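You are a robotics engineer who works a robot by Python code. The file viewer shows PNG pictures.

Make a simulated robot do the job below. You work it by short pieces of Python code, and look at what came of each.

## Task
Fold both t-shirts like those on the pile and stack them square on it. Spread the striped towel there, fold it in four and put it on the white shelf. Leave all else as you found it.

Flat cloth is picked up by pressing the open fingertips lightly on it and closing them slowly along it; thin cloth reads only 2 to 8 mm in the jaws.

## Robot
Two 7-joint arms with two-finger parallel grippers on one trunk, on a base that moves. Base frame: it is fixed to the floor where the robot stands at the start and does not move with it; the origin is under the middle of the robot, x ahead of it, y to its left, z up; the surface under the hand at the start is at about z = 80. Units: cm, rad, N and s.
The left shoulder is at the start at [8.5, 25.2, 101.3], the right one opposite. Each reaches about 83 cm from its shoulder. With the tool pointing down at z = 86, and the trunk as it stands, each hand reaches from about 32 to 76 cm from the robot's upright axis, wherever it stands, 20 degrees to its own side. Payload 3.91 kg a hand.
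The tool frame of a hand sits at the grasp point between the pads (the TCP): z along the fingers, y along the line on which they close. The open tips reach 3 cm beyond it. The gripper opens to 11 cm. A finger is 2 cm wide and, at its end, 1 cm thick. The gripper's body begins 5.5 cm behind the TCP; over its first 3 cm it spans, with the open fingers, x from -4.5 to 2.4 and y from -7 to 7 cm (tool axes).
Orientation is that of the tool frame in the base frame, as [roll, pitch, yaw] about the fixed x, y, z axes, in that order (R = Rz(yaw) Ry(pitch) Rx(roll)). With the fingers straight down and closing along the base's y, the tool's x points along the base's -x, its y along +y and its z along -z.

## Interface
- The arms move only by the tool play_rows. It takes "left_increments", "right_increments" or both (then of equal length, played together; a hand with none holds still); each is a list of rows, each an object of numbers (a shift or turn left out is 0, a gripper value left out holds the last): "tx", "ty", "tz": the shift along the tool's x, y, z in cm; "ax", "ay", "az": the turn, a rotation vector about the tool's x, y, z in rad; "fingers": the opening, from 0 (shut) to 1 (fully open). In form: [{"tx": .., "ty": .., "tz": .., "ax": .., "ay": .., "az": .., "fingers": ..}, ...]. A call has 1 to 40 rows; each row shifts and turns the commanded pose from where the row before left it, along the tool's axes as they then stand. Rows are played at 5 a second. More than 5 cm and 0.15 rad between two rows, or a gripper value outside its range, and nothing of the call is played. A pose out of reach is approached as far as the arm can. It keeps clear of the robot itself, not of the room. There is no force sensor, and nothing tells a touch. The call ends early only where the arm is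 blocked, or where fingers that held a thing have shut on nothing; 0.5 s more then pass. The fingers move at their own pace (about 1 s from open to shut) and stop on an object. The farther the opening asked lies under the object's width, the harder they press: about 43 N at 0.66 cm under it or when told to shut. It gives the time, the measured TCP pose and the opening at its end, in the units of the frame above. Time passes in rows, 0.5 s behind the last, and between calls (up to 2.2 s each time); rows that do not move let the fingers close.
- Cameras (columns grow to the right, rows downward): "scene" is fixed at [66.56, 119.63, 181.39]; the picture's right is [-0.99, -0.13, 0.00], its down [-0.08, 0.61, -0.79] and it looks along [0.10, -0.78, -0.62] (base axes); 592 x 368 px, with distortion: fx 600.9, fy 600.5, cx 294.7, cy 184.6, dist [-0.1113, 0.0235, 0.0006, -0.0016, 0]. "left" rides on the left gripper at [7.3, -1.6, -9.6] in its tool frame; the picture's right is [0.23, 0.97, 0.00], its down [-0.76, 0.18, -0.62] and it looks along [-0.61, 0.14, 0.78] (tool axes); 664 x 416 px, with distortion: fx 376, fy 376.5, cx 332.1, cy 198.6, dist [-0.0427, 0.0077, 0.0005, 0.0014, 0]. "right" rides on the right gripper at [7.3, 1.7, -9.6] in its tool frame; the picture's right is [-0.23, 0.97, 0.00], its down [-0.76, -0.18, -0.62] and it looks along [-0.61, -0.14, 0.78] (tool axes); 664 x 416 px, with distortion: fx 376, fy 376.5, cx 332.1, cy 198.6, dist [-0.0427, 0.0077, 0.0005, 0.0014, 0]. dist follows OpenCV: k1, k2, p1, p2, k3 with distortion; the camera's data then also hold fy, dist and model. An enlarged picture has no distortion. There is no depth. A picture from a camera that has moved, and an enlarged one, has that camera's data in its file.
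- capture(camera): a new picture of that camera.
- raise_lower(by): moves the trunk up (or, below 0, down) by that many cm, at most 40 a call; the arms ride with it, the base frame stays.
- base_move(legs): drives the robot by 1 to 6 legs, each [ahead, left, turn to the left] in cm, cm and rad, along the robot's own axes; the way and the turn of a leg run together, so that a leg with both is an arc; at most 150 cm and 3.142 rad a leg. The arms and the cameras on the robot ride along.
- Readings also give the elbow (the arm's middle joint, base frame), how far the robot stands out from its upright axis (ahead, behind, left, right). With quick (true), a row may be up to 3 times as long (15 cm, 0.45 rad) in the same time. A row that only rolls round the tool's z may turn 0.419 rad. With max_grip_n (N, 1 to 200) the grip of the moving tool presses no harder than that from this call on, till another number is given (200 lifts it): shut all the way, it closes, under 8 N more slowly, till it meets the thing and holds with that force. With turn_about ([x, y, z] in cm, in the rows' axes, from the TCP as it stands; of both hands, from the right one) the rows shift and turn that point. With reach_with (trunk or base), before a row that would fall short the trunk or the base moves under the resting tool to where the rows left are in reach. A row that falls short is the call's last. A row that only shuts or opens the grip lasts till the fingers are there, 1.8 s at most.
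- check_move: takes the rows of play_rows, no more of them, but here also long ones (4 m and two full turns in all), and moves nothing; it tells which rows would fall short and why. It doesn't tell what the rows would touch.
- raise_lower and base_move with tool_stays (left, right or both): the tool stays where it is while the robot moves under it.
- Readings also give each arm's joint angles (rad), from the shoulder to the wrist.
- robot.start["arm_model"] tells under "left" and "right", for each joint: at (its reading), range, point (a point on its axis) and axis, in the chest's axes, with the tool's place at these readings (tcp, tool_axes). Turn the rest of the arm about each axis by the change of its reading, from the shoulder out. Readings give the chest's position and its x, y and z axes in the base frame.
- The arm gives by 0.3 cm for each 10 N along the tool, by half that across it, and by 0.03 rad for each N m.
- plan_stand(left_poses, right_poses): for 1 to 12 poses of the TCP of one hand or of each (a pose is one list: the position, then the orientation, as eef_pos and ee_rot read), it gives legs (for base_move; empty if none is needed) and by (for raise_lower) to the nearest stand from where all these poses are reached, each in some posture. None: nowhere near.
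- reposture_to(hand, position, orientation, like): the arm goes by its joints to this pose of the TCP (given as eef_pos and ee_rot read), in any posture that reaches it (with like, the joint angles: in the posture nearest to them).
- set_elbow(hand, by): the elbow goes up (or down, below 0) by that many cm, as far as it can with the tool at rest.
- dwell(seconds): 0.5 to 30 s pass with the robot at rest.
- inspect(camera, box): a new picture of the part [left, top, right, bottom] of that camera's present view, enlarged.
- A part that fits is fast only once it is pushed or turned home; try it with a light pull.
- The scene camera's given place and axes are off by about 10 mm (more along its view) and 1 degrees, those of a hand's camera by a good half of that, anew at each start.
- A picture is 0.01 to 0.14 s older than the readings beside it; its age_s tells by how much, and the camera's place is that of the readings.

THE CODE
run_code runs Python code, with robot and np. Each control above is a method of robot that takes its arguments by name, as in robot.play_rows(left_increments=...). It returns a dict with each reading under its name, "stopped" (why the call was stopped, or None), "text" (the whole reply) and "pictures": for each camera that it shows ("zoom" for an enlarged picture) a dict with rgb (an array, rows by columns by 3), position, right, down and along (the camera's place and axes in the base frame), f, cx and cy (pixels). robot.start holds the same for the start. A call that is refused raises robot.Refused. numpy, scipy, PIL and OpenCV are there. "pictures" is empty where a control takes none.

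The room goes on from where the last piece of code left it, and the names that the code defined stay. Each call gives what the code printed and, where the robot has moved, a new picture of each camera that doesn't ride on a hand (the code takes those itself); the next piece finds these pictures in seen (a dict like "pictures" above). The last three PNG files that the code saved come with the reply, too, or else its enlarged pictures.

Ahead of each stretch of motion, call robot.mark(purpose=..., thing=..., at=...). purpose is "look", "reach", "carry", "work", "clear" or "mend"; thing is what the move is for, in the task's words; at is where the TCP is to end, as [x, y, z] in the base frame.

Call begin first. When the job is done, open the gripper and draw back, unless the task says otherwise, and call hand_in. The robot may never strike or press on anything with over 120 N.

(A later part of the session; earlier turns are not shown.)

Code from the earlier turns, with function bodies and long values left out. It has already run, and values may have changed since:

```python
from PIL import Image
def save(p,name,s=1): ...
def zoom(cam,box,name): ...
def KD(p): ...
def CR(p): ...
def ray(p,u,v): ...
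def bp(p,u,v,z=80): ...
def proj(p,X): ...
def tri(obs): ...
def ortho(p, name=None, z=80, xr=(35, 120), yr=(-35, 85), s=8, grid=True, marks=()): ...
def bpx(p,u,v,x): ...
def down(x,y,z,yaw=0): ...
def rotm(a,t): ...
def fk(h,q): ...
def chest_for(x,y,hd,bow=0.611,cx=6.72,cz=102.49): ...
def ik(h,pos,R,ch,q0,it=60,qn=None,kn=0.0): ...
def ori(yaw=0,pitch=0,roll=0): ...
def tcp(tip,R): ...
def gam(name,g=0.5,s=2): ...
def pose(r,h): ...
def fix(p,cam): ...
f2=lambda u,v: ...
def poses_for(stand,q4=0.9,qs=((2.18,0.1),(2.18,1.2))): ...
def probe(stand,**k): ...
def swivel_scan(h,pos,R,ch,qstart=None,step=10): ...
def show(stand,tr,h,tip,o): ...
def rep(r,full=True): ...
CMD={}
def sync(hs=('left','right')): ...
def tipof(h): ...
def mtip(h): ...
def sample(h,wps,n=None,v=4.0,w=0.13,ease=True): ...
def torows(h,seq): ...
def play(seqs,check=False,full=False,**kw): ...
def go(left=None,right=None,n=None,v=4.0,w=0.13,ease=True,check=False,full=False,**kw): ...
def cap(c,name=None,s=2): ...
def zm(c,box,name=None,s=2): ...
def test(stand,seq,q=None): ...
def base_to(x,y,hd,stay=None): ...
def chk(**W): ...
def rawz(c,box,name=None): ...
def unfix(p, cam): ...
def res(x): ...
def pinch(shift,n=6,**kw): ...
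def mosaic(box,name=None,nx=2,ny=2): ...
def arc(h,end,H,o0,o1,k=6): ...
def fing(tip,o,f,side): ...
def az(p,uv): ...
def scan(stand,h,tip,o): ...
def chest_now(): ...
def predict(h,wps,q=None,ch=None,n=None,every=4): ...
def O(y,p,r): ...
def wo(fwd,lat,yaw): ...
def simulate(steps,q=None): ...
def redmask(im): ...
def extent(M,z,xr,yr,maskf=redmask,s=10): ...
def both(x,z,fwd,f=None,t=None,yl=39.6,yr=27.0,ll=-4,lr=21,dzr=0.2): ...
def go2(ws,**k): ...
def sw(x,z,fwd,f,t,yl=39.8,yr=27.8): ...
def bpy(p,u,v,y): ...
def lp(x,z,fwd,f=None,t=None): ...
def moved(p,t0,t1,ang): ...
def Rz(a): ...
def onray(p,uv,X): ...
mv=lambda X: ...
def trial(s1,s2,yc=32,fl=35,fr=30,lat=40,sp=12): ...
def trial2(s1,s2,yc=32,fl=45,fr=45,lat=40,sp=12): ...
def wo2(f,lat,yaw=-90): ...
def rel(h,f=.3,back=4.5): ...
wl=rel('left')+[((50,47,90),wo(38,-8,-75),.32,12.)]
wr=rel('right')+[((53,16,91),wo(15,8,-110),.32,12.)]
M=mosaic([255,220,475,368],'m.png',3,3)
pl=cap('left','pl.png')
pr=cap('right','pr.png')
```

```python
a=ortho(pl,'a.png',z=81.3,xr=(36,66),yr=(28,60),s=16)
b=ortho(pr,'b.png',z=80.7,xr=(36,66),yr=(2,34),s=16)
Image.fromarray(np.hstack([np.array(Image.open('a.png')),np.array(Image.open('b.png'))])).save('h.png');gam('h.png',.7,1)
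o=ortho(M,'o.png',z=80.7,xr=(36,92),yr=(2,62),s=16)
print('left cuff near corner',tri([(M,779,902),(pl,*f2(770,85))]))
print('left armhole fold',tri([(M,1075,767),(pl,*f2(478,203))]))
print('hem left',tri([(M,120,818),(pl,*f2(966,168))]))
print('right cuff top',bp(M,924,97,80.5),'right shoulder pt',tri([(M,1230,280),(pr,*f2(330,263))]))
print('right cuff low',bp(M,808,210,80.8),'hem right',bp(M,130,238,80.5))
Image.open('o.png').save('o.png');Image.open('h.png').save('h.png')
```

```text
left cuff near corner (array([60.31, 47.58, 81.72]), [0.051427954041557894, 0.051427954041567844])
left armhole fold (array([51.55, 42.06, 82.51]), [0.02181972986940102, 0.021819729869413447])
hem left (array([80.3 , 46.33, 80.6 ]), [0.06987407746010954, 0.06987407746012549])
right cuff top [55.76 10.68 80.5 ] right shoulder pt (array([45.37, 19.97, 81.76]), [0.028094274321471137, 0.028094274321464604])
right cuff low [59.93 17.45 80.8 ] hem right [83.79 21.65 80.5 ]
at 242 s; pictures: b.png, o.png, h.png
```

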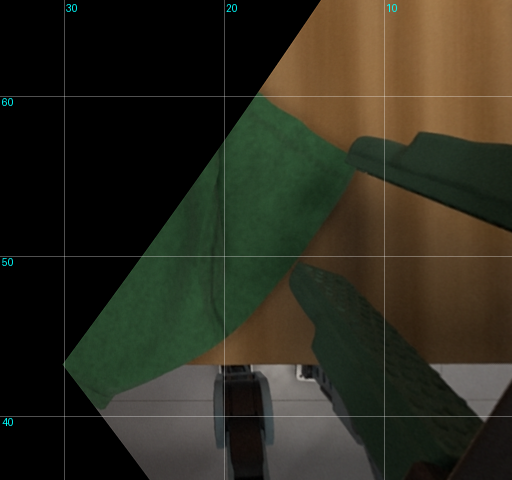

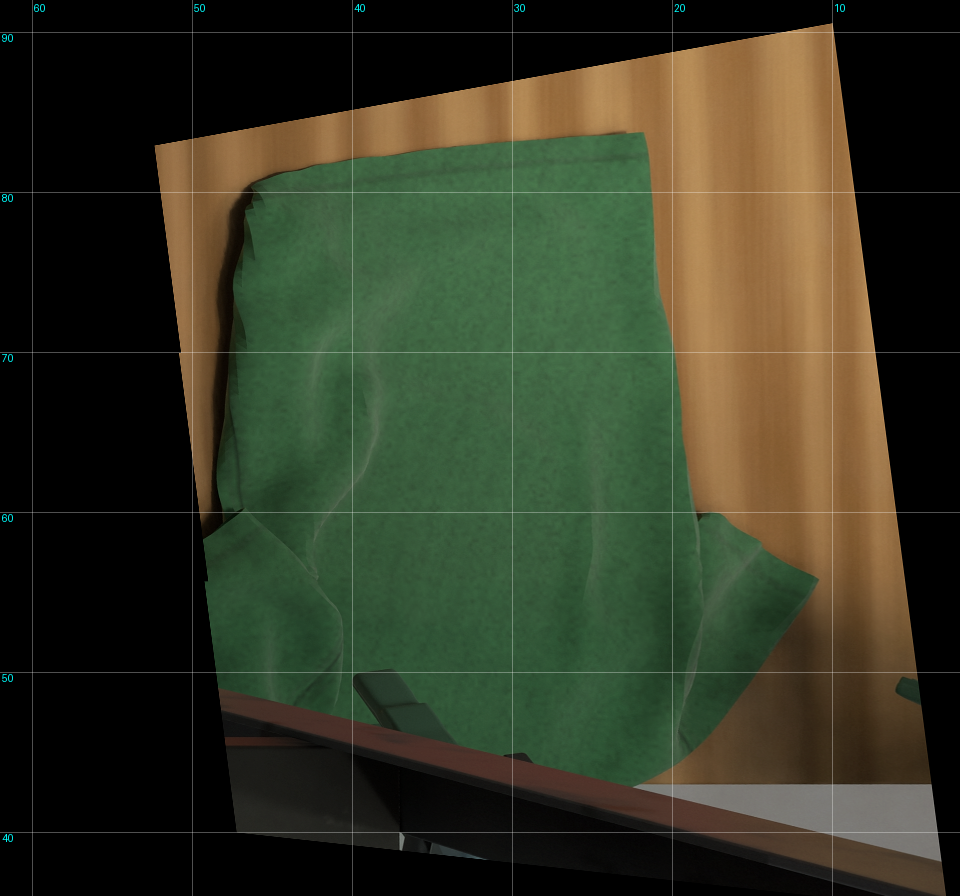

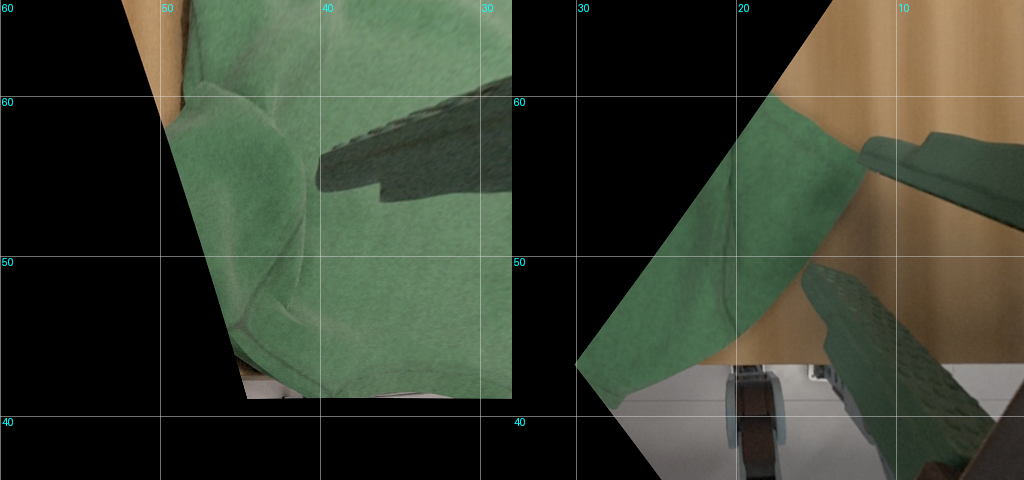

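```python
for st in [None,(10,0,0),(12,0,8)]:
    steps=[(st,{'left':((56,50,86),ori(-30,25,0)),'right':((57,14,85),ori(-122,0,0))}),
    (None,{'left':((57,50.5,80.6),ori(-30,25,0)),'right':((57,14.5,80.5),ori(-122,0,0))}),
    (None,{'left':((55.5,53,82),ori(-30,25,5)),'right':((55,12,82),ori(-135,0,0))}),
    (None,{'right':((55,22,87),ori(-190,0,0))}),
    (None,{'right':((55,35,82),ori(-220,0,15))}),
    (None,{'right':((60,15,95),ori(-150,0,0)),'left':((55,42,87),ori(5,25,5))}),
    (None,{'left':((55,30,82),ori(35,25,20))}),
    ]
    simulate(steps);print()
```

```text
[12.75  5.62 -0.52] l [56. 50. 86.] elb [20. 51. 93.] max [20. 51.] wr [ 48.  55. 106.] q [ 0.36  0.61  0.38  1.95  0.9  -1.72 -0.52] 
[12.75  5.62 -0.52] r [57. 14. 85.] elb [ 49. -15. 112.] max [ 50. -15.] wr [ 57.  14. 107.] q [ 1.72 -0.04 -1.69  1.35 -1.75  1.42  0.4 ] 
[12.75  5.62 -0.52] l [57.  50.5 80.6] elb [20. 49. 92.] max [20. 50.] wr [ 49.  55. 101.] q [ 0.34  0.57  0.34  1.82  0.84 -1.59 -0.61] 
[12.75  5.62 -0.52] r [57.  14.5 80.5] elb [ 49. -14. 110.] max [ 49. -14.] wr [ 57.  15. 103.] q [ 1.65 -0.08 -1.74  1.27 -1.8   1.36  0.37] 
[12.75  5.62 -0.52] l [55.5 53.  82. ] elb [18. 50. 92.] max [20. 50.] wr [ 47.  56. 102.] q [ 0.26  0.59  0.41  1.89  0.83 -1.57 -0.64] 
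[12.75  5.62 -0.52] r [55. 12. 82.] elb [ 49. -18. 110.] max [ 49. -15.] wr [ 55.  12. 104.] q [ 1.66  0.02 -1.72  1.46 -1.82  1.39  0.69] 
[12.75  5.62 -0.52] l [55.5 53.  82. ] elb [18. 50. 92.] max [18. 50.] wr [ 47.  56. 102.] q [ 0.26  0.59  0.41  1.89  0.83 -1.57 -0.64] 
[12.75  5.62 -0.52] r [55. 22. 87.] elb [ 47.  -8. 112.] max [49. -8.] wr [ 55.  22. 109.] q [ 1.68 -0.28 -1.59  1.13 -1.81  1.51  1.59] 
[12.75  5.62 -0.52] l [55.5 53.  82. ] elb [18. 50. 92.] max [18. 50.] wr [ 47.  56. 102.] q [ 0.26  0.59  0.41  1.89  0.83 -1.57 -0.64] 
[12.75  5.62 -0.52] r [55. 35. 82.] elb [ 45.  -5. 110.] max [46. -5.] wr [ 64.  19. 101.] q [ 1.61 -0.38 -1.72  0.59 -1.68  1.54  2.05] ERR 31.7
[12.75  5.62 -0.52] l [55. 42. 87.] elb [21. 42. 88.] max [21. 49.] wr [ 46.  39. 107.] q [ 0.38  0.35  0.14  2.28  0.27 -1.89  0.14] 
[12.75  5.62 -0.52] r [60. 15. 95.] elb [ 50. -14. 116.] max [50. -5.] wr [ 60.  15. 117.] q [ 1.83 -0.08 -1.5   1.26 -1.69  1.61  0.81] ERR 27.4
[12.75  5.62 -0.52] l [55. 30. 82.] elb [24. 25. 87.] max [24. 41.] wr [ 51.  19. 101.] q [ 0.48 -0.15 -0.25  1.98 -0.73 -1.98  0.45] 
[12.75  5.62 -0.52] r [60. 15. 95.] elb [ 50. -14. 116.] max [ 50. -14.] wr [ 60.  15. 117.] q [ 1.83 -0.08 -1.5   1.26 -1.69  1.61  0.81] 

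[10.  0.  0.] l [56. 50. 86.] elb [20. 47. 95.] max [20. 50.] wr [ 48.  55. 106.] q [ 0.47  0.7   0.35  1.71  0.95 -1.67 -0.64] 
[10.  0.  0.] r [57. 14. 85.] elb [ 45. -14. 112.] max [ 50. -14.] wr [ 57.  14. 107.] q [ 1.71 -0.25 -1.67  1.   -1.73  1.42  0.26] 
[10.  0.  0.] l [57.  50.5 80.6] elb [20. 46. 94.] max [20. 47.] wr [ 49.  55. 101.] q [ 0.47  0.65  0.31  1.58  0.9  -1.54 -0.73] 
[10.  0.  0.] r [57.  14.5 80.5] elb [ 44. -12. 110.] max [ 45. -12.] wr [ 57.  15. 103.] q [ 1.63 -0.3  -1.71  0.87 -1.76  1.35  0.21] 
[10.  0.  0.] l [55.5 53.  82. ] elb [18. 47. 94.] max [20. 47.] wr [ 47.  56. 102.] q [ 0.39  0.68  0.37  1.65  0.89 -1.52 -0.76] 
[10.  0.  0.] r [55. 12. 82.] elb [ 46. -17. 110.] max [ 46. -13.] wr [ 55.  12. 104.] q [ 1.66 -0.17 -1.7   1.14 -1.78  1.39  0.56] 
[10.  0.  0.] l [55.5 53.  82. ] elb [18. 47. 94.] max [18. 47.] wr [ 47.  56. 102.] q [ 0.39  0.68  0.37  1.65  0.89 -1.52 -0.76] 
[10.  0.  0.] r [55. 22. 87.] elb [ 44. -10. 113.] max [ 45. -10.] wr [ 58.  17. 108.] q [ 1.74 -0.38 -1.7   0.79 -1.67  1.42  1.48] ERR 9.6
[10.  0.  0.] l [55.5 53.  82. ] elb [18. 47. 94.] max [18. 47.] wr [ 47.  56. 102.] q [ 0.39  0.68  0.37  1.65  0.89 -1.52 -0.76] 
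[10.  0.  0.] r [55. 35. 82.] elb [ 43. -10. 110.] max [ 44. -10.] wr [ 63.  12. 102.] q [ 1.63 -0.38 -1.73  0.52 -1.67  1.49  2.05] ERR 39.4
[10.  0.  0.] l [55. 42. 87.] elb [20. 40. 90.] max [20. 46.] wr [ 46.  39. 107.] q [ 0.44  0.46  0.2   2.12  0.39 -1.81  0.09] 
[10.  0.  0.] r [60. 15. 95.] elb [ 45. -12. 117.] max [ 45. -10.] wr [ 60.  15. 117.] q [ 1.87 -0.31 -1.55  0.85 -1.64  1.56  0.64] ERR 35.5
[10.  0.  0.] l [55. 30. 82.] elb [24. 25. 87.] max [24. 39.] wr [ 51.  19. 101.] q [ 0.56  0.01 -0.2   1.92 -0.54 -1.98  0.47] 
[10.  0.  0.] r [60. 15. 95.] elb [ 45. -12. 117.] max [ 45. -12.] wr [ 60.  15. 117.] q [ 1.87 -0.31 -1.55  0.85 -1.64  1.56  0.64] 

[12.  0.  8.] l [56. 50. 86.] elb [20. 47. 95.] max [20. 50.] wr [ 48.  55. 106.] q [ 0.64  0.64  0.15  1.67  0.91 -1.68 -0.65] 
[12.  0.  8.] r [57. 14. 85.] elb [ 51. -16. 112.] max [ 51. -16.] wr [ 57.  14. 107.] q [ 1.71 -0.03 -1.67  1.29 -1.75  1.42  0.47] 
[12.  0.  8.] l [57.  50.5 80.6] elb [20. 46. 94.] max [20. 47.] wr [ 49.  55. 101.] q [ 0.62  0.6   0.11  1.54  0.87 -1.55 -0.74] 
[12.  0.  8.] r [57.  14.5 80.5] elb [ 51. -15. 110.] max [ 51. -15.] wr [ 57.  15. 103.] q [ 1.64 -0.07 -1.71  1.2  -1.8   1.36  0.44] 
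[12.  0.  8.] l [55.5 53.  82. ] elb [18. 47. 94.] max [20. 47.] wr [ 47.  56. 102.] q [ 0.56  0.65  0.17  1.61  0.86 -1.53 -0.76] 
[12.  0.  8.] r [55. 12. 82.] elb [ 51. -18. 110.] max [ 51. -15.] wr [ 55.  12. 104.] q [ 1.66  0.03 -1.7   1.41 -1.82  1.39  0.77] 
[12.  0.  8.] l [55.5 53.  82. ] elb [18. 47. 94.] max [18. 47.] wr [ 47.  56. 102.] q [ 0.56  0.65  0.17  1.61  0.86 -1.53 -0.76] 
[12.  0.  8.] r [55. 22. 87.] elb [ 48.  -8. 112.] max [51. -8.] wr [ 55.  22. 109.] q [ 1.69 -0.29 -1.58  1.01 -1.8   1.5   1.62] 
[12.  0.  8.] l [55.5 53.  82. ] elb [18. 47. 94.] max [18. 47.] wr [ 47.  56. 102.] q [ 0.56  0.65  0.17  1.61  0.86 -1.53 -0.76] 
[12.  0.  8.] r [55. 35. 82.] elb [ 46.  -5. 109.] max [46. -5.] wr [ 64.  19. 103.] q [ 1.56 -0.38 -1.44  0.49 -1.94  1.56  2.03] ERR 29.8
[12.  0.  8.] l [55. 42. 87.] elb [20. 40. 90.] max [20. 46.] wr [ 46.  39. 107.] q [ 0.56  0.41  0.03  2.07  0.36 -1.81  0.08] 
[12.  0.  8.] r [60. 15. 95.] elb [ 52. -15. 117.] max [52. -5.] wr [ 60.  15. 117.] q [ 1.84 -0.06 -1.51  1.2  -1.68  1.6   0.88] ERR 25.7
[12.  0.  8.] l [55. 30. 82.] elb [24. 25. 88.] max [24. 39.] wr [ 51.  19. 101.] q [ 0.6  -0.02 -0.34  1.86 -0.53 -1.97  0.49] 
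[12.  0.  8.] r [60. 15. 95.] elb [ 52. -15. 117.] max [ 52. -15.] wr [ 60.  15. 117.] q [ 1.84 -0.06 -1.51  1.2  -1.68  1.6   0.88]
at 242 s; pictures: none, as the robot has not moved
```

```python
OL=(-32,25,0);OR=(-122,0,0)
wl=[((54,49.5,88),ori(-45,28,0),.32),((55.8,50.2,85),OL,.32)]
wr=[((56.6,15.2,83.5),OR,.32)]
predict('left',wl,n=9,every=3)
robot.mark(purpose='reach',thing='green t-shirt, cuffs',at=[55,51,83.3])
r=go(left=wl,right=wr,n=10)
pl=cap('left','pl.png');pr=cap('right','pr.png');gam('pl.png',.7,1)
a=ortho(pl,'a.png',z=80.8,xr=(40,70),yr=(32,64),s=18)
b=ortho(pr,'b.png',z=80.6,xr=(40,70),yr=(2,34),s=18)
Image.fromarray(np.hstack([np.array(Image.open('a.png')),np.array(Image.open('b.png'))])).save('h.png');gam('h.png',.7,1)
Image.open('pl.png').save('pl.png');Image.open('pr.png').save('pr.png');Image.open('h.png').save('h.png')
```

```text
l 2 tip [51. 48. 90.] elb [13. 52. 94.] wr [ 41.  52. 108.] q [ 0.07  0.65  0.51  2.24  0.98 -1.56 -0.94] 
l 5 tip [54. 49. 88.] elb [18. 53. 95.] wr [ 46.  56. 108.] q [ 0.26  0.69  0.43  1.99  1.11 -1.7  -0.74] 
l 8 tip [56. 50. 85.] elb [19. 52. 94.] wr [ 48.  55. 105.] q [ 0.31  0.65  0.35  1.93  0.94 -1.65 -0.54] 
l tcp [54.61, 50.84, 87.75] open 3.59 elb [19.2, 51.99, 93.7] 
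r tcp [56.57, 15.18, 86.51] open 3.61 elb [49.12, -14.3, 111.4] 
  dev left [-0.11 -0.03  0.03]
at 245 s; pictures: scene, pl.png, pr.png, h.png
```

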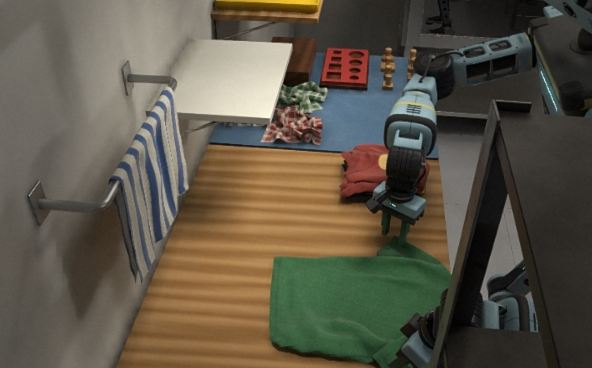

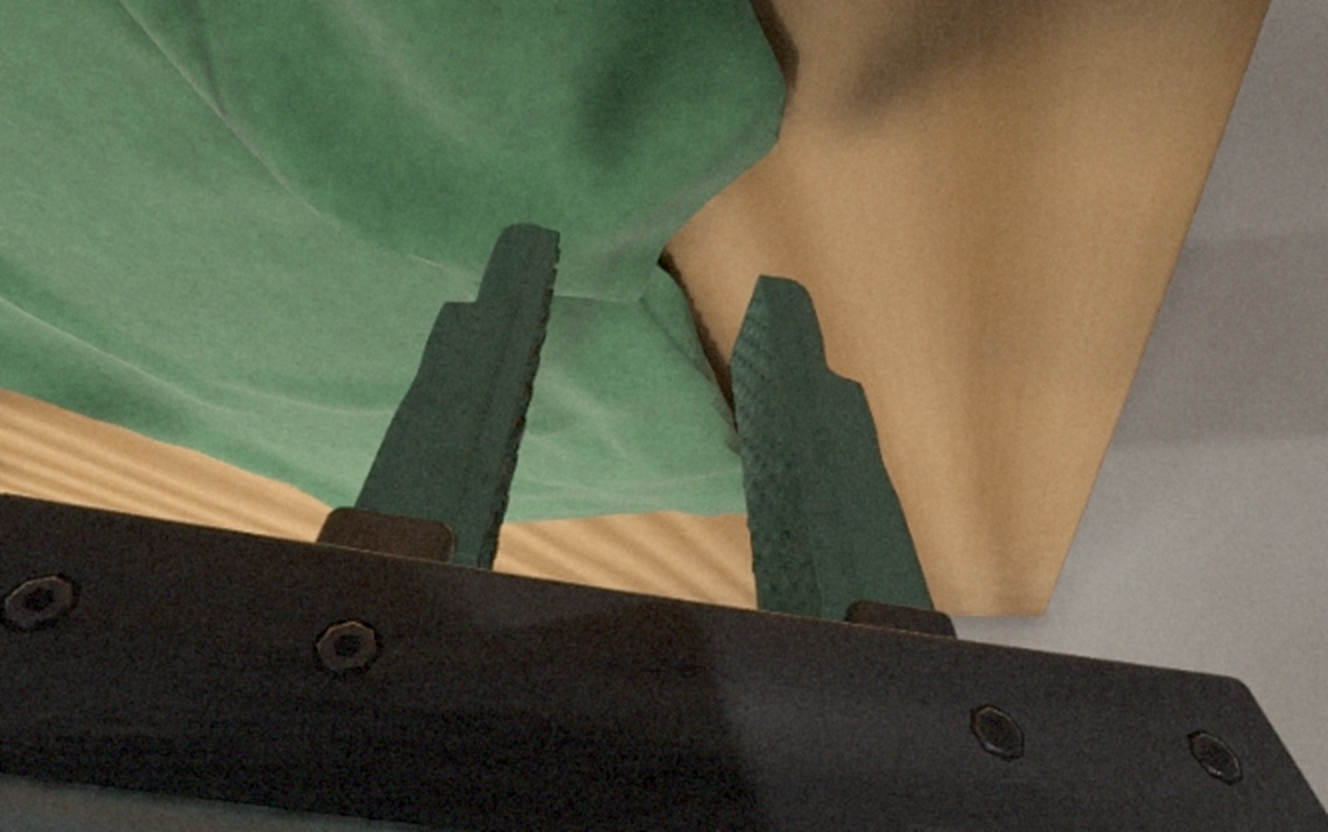

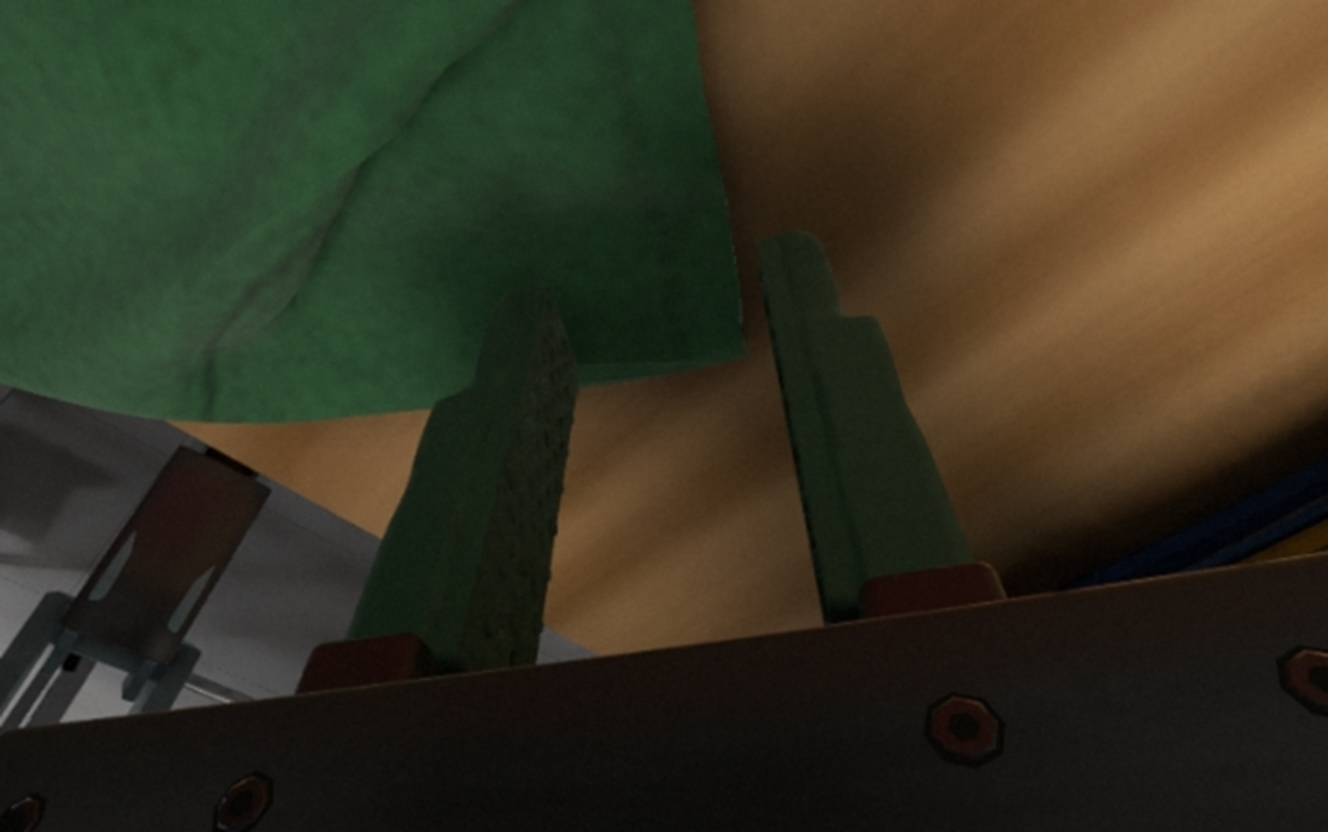

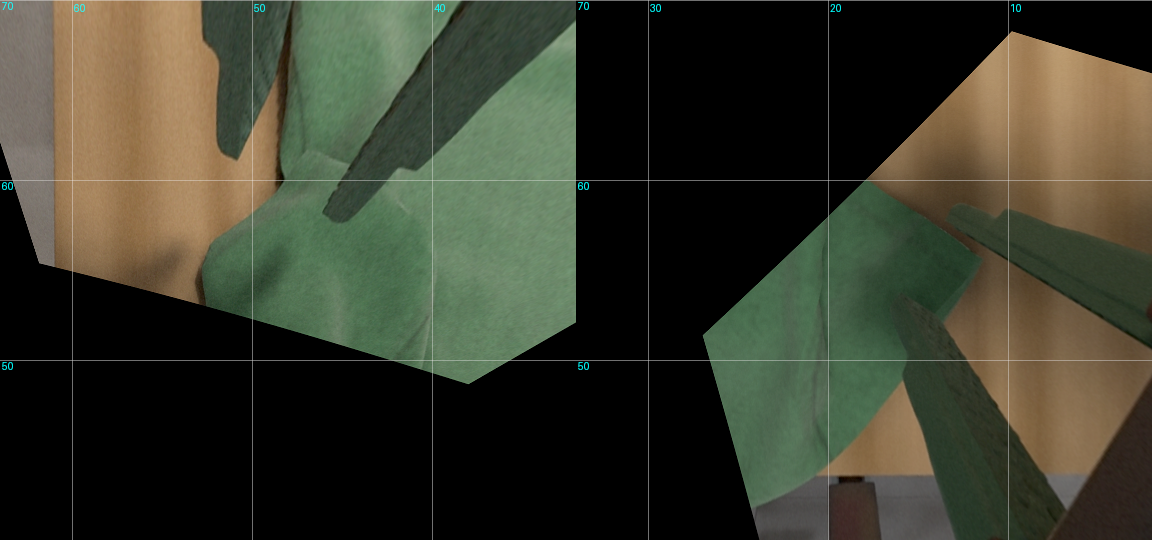

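```python
OL=(-38,23,0);OR=(-124,0,0)
nL=ori(*OL)[:,1]*np.array([1,1,0]);nR=ori(*OR)[:,1]
print(nL,nR)
cl=np.array([55.9,50.5,80.45]);cr=np.array([56.9,15.8,80.15])
robot.mark(purpose='reach',thing='green t-shirt, cuffs',at=[55,51.2,83.2])
r=go(left=[(cl,OL,.32)],right=[(cr,OR,.32)],n=5)
r=pinch({'left':-1.2*nL,'right':-1.2*nR})
pl=cap('left');pr=cap('right')
Image.fromarray(np.hstack([pl['rgb'],pr['rgb']])).save('h.png');gam('h.png',0.7,1)
M=mosaic([255,220,475,368],'m.png',3,3)
```

```text
[0.62 0.79 0.  ] [ 0.83 -0.56  0.  ]
l tcp [54.81, 51.13, 83.32] open 3.5 elb [19.3, 52.0, 93.71] 
r tcp [56.87, 15.85, 83.37] open 3.61 elb [48.39, -12.89, 109.6] 
  dev left [-0.17 -0.09  0.11]
  dev right [-0.03  0.05  0.22]
l tcp [54.12, 50.2, 83.34] open 0.31 elb [18.51, 51.8, 93.39] 
r tcp [55.93, 16.48, 83.41] open 0.31 elb [48.3, -12.59, 109.58] 
  dev left [-0.12 -0.08  0.13]
  dev right [0.02 0.01 0.26]
at 248 s; pictures: scene, h.png, m.png
```

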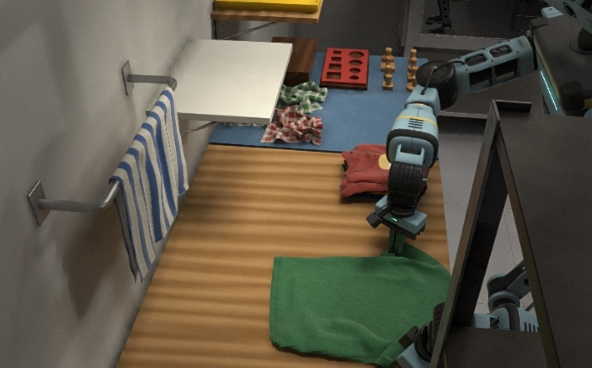

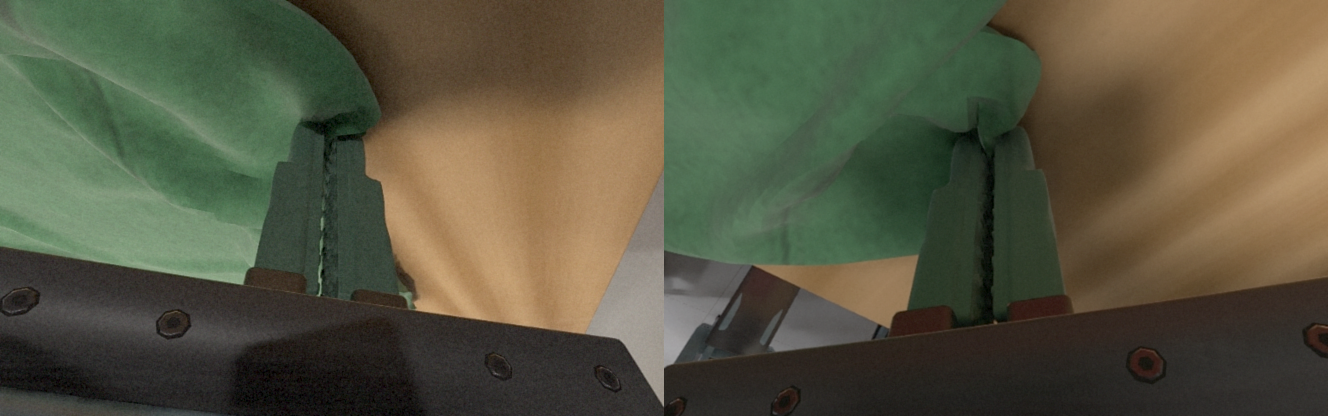

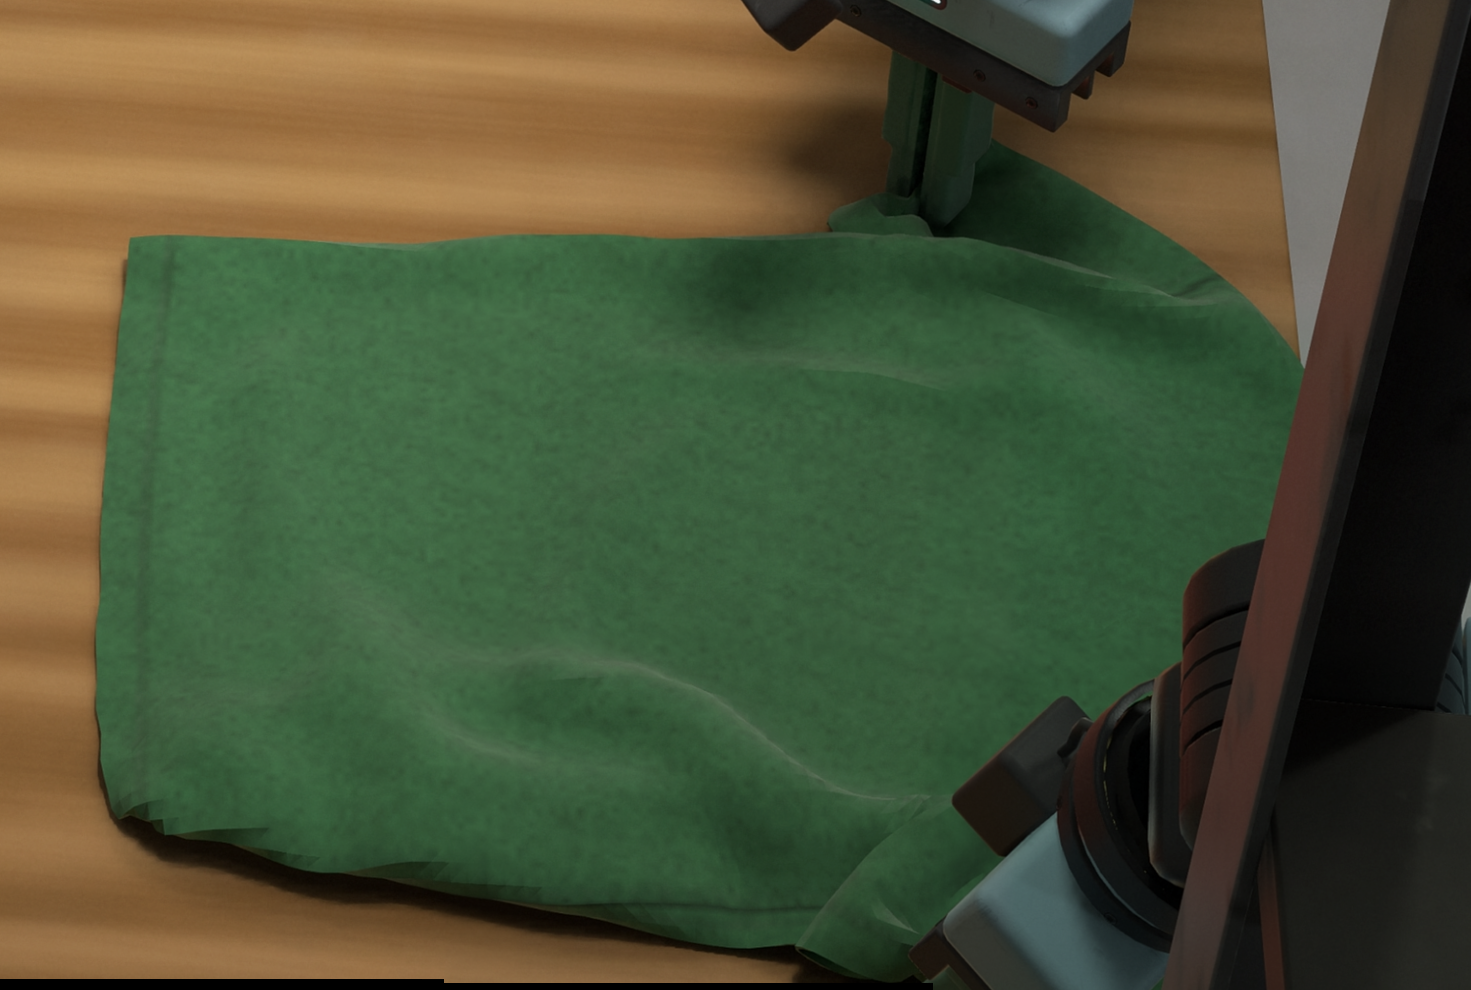

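```python
robot.mark(purpose='work',thing='green t-shirt, draw the sleeves flat',at=[53,52.7,85.3])
r=go(left=[((54.8,50.2,82),OL,None),((53.6,52.2,82.6),(-32,23,0),None)],right=[((55.9,16.2,81.6),OR,None),((55.0,15.2,82.2),(-132,0,0),None)],n=6)
pl=cap('left');pr=cap('right')
Image.fromarray(np.hstack([pl['rgb'],pr['rgb']])).save('h.png');gam('h.png',0.7,1)
M=mosaic([255,220,475,368],'m.png',3,3)
```

```text
l tcp [52.41, 52.79, 85.44] open 0.29 elb [17.01, 52.18, 93.79] 
r tcp [55.0, 15.23, 85.24] open 0.31 elb [48.9, -14.42, 110.41] 
  dev left [-0.2  -0.03  0.08]
at 250 s; pictures: scene, h.png, m.png
```

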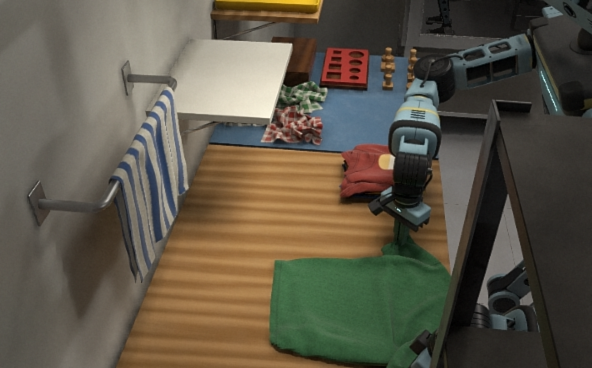

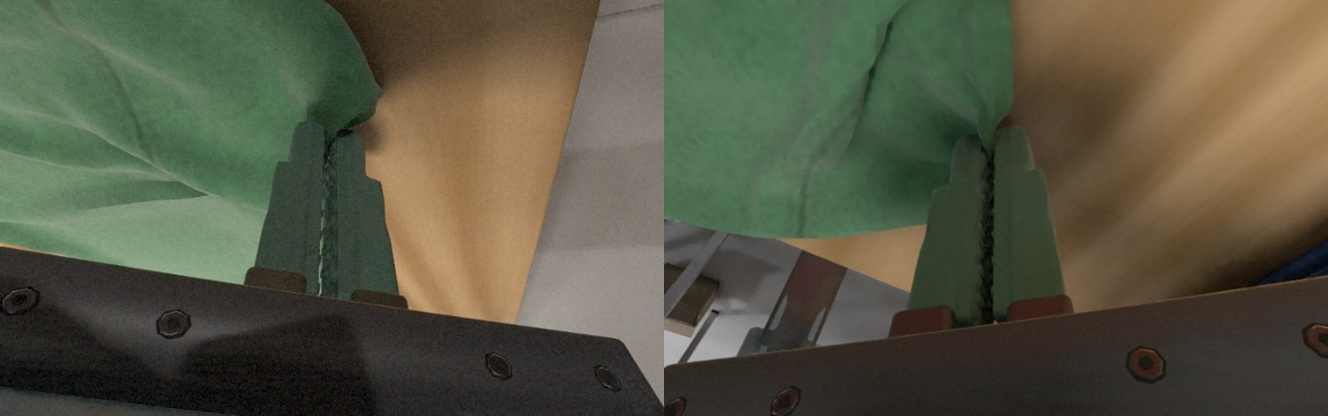

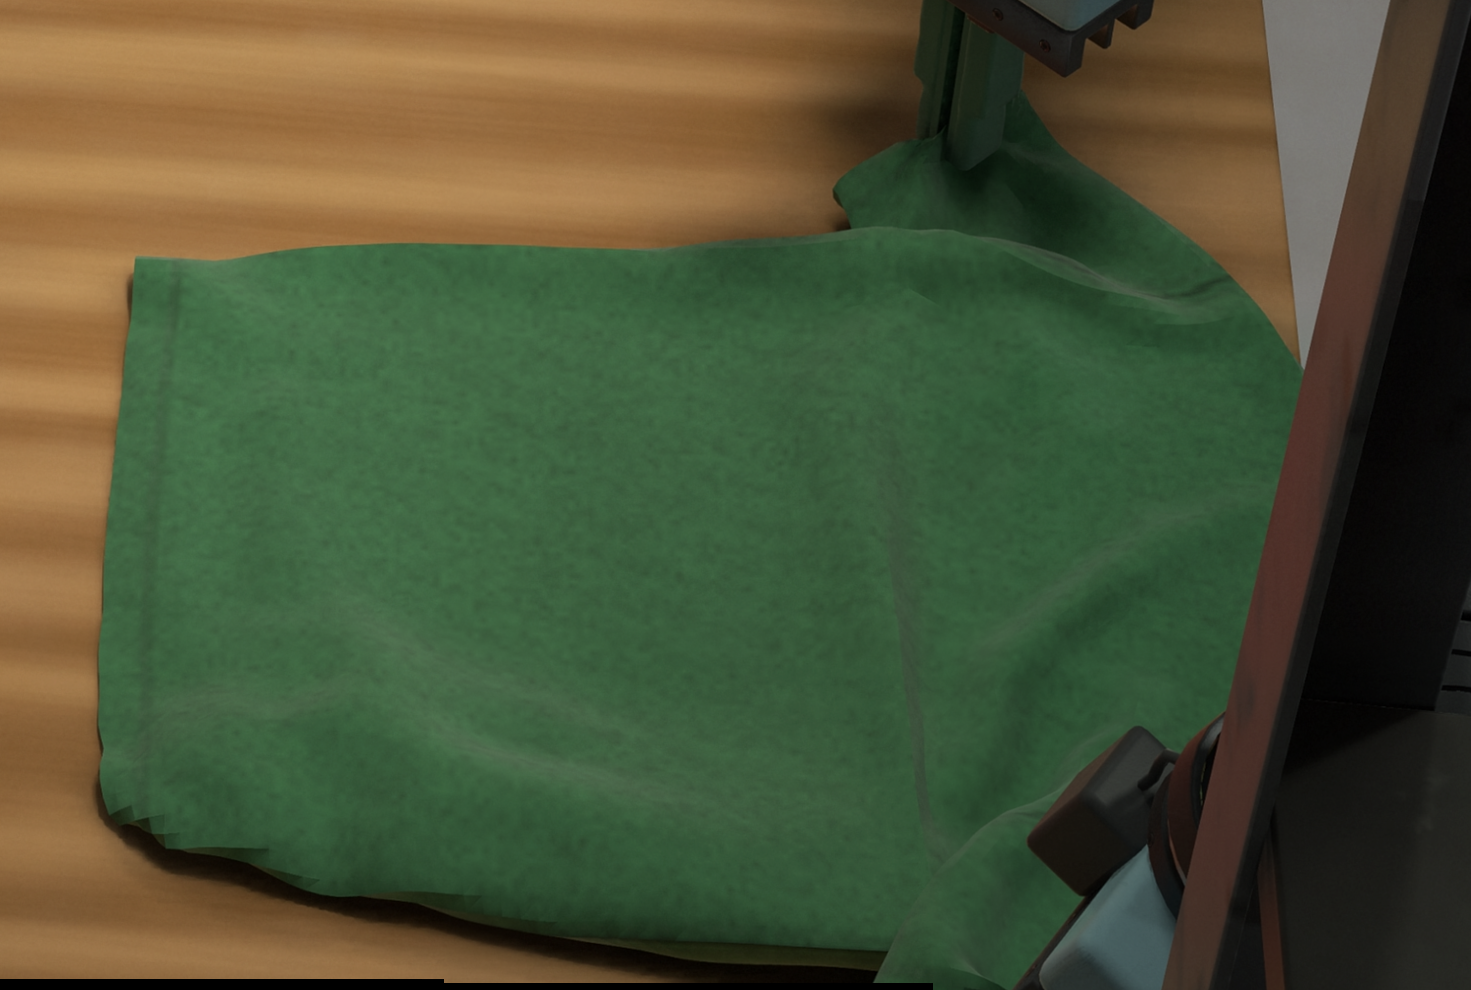

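```python
pl=cap('left','pl.png');gam('pl.png',.7,1)
Z=zm('scene',[360,318,450,368],'z.png',2);gam('z.png',.6,1)
o=ortho(M,'o.png',z=81,xr=(36,92),yr=(2,62),s=16)
```

```text
at 250 s; pictures: pl.png, z.png, o.png
```

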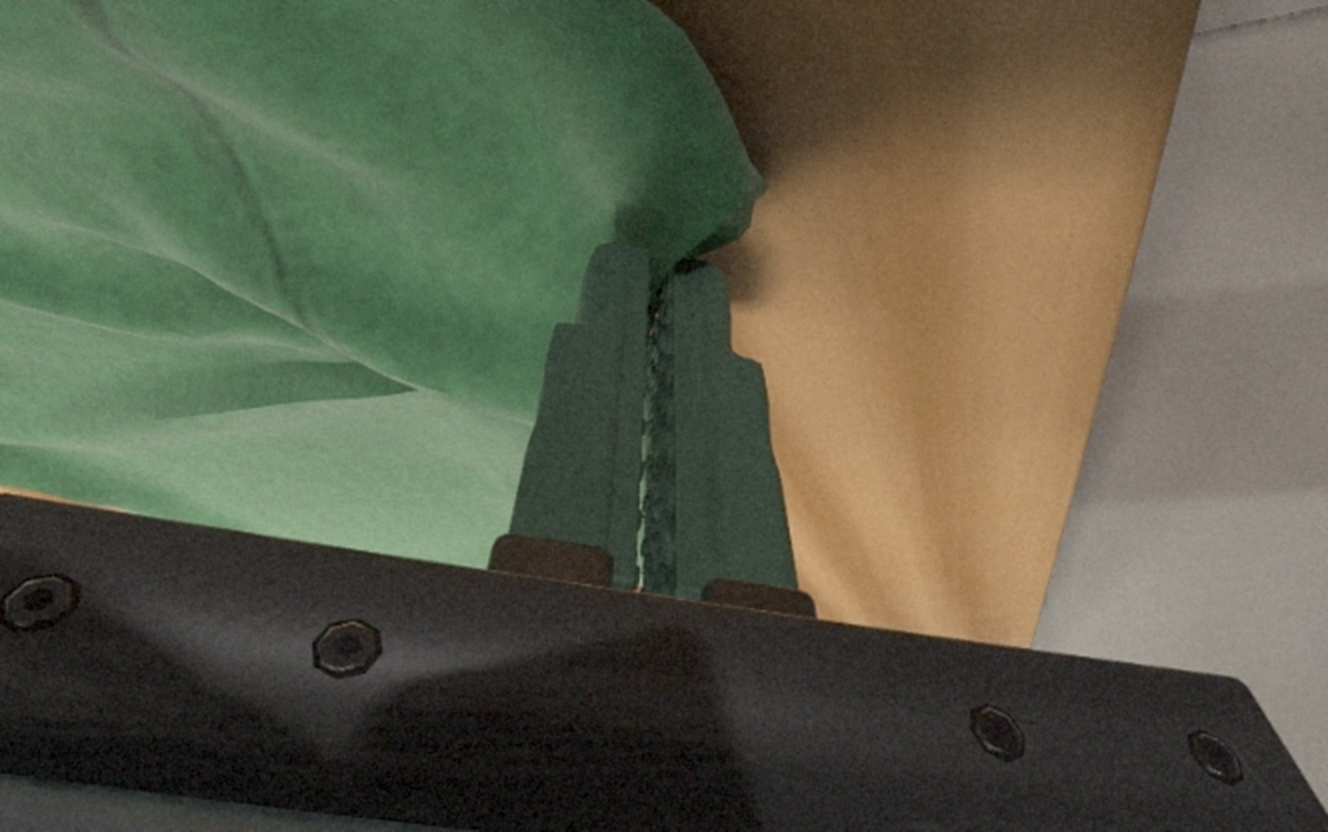

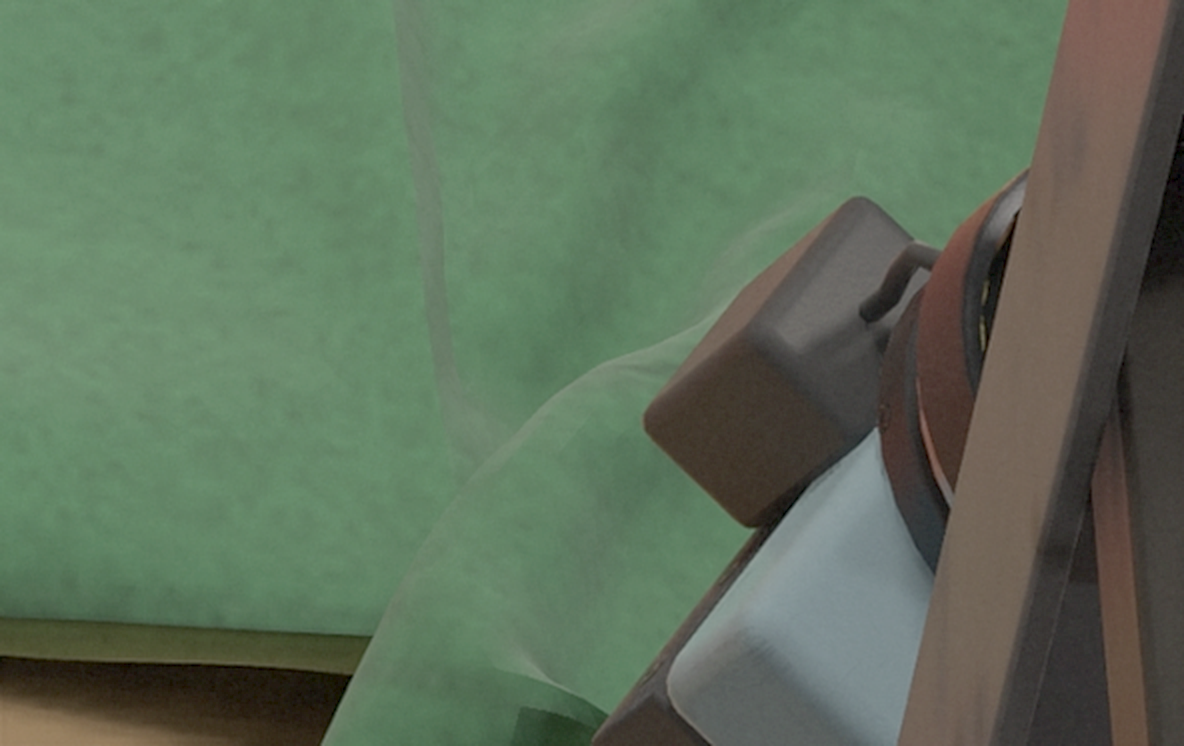

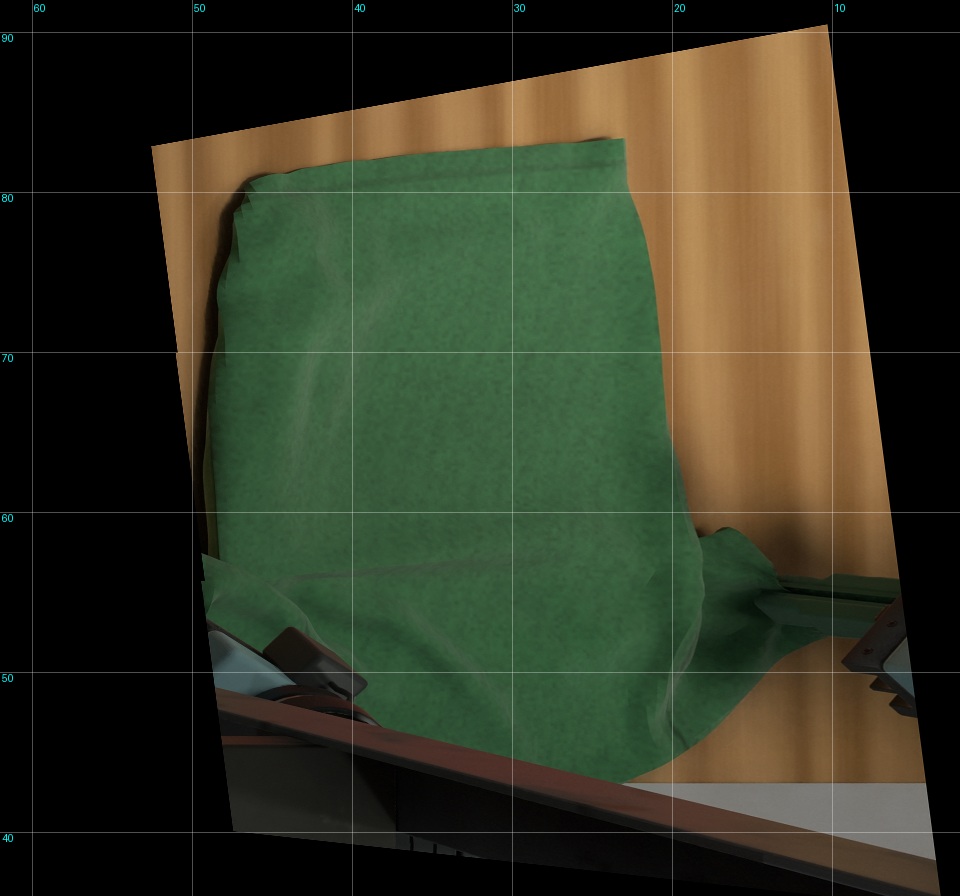

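```python
wl=[((54.6,50.6,85.3),(-20,25,0),None),((55.8,45,87.3),(2,28,5),None),((56.8,39,85.8),(20,30,14),None),((57.3,35.3,82.9),(25,30,20),None)]
predict('left',wl,n=14,every=3)
robot.mark(purpose='work',thing='green t-shirt, fold the left sleeve in',at=[56.3,33.9,85.3])
r=go(left=wl,n=14)
M=mosaic([255,220,475,368],'m.png',3,3)
pl=cap('left','pl.png');gam('pl.png',.7,1)
o=ortho(M,'o.png',z=81,xr=(36,92),yr=(2,62),s=16)
```

```text
l 2 tip [55. 51. 85.] elb [18. 51. 93.] wr [ 46.  54. 105.] q [ 0.25  0.6   0.4   2.01  0.85 -1.65 -0.36] 
l 5 tip [55. 47. 87.] elb [19. 48. 91.] wr [ 45.  47. 107.] q [ 0.29  0.52  0.29  2.18  0.59 -1.71 -0.03] 
l 8 tip [56. 43. 87.] elb [21. 45. 89.] wr [ 46.  38. 106.] q [ 0.37  0.42  0.04  2.27  0.19 -1.81  0.27] 
l 11 tip [57. 38. 85.] elb [24. 40. 88.] wr [ 48.  30. 104.] q [ 0.46  0.31 -0.24  2.18 -0.19 -1.92  0.47] 
l 13 tip [57. 35. 83.] elb [25. 38. 88.] wr [ 50.  25. 101.] q [ 0.5   0.24 -0.37  2.06 -0.35 -1.95  0.56] 
l tcp [56.16, 33.78, 85.45] open 0.26 elb [25.11, 37.61, 87.79] 
r tcp [54.99, 15.27, 85.22] open 0.31 elb [48.89, -14.3, 110.31] 
  dev left [-0.16 -0.08  0.11]
at 253 s; pictures: scene, m.png, pl.png, o.png
```

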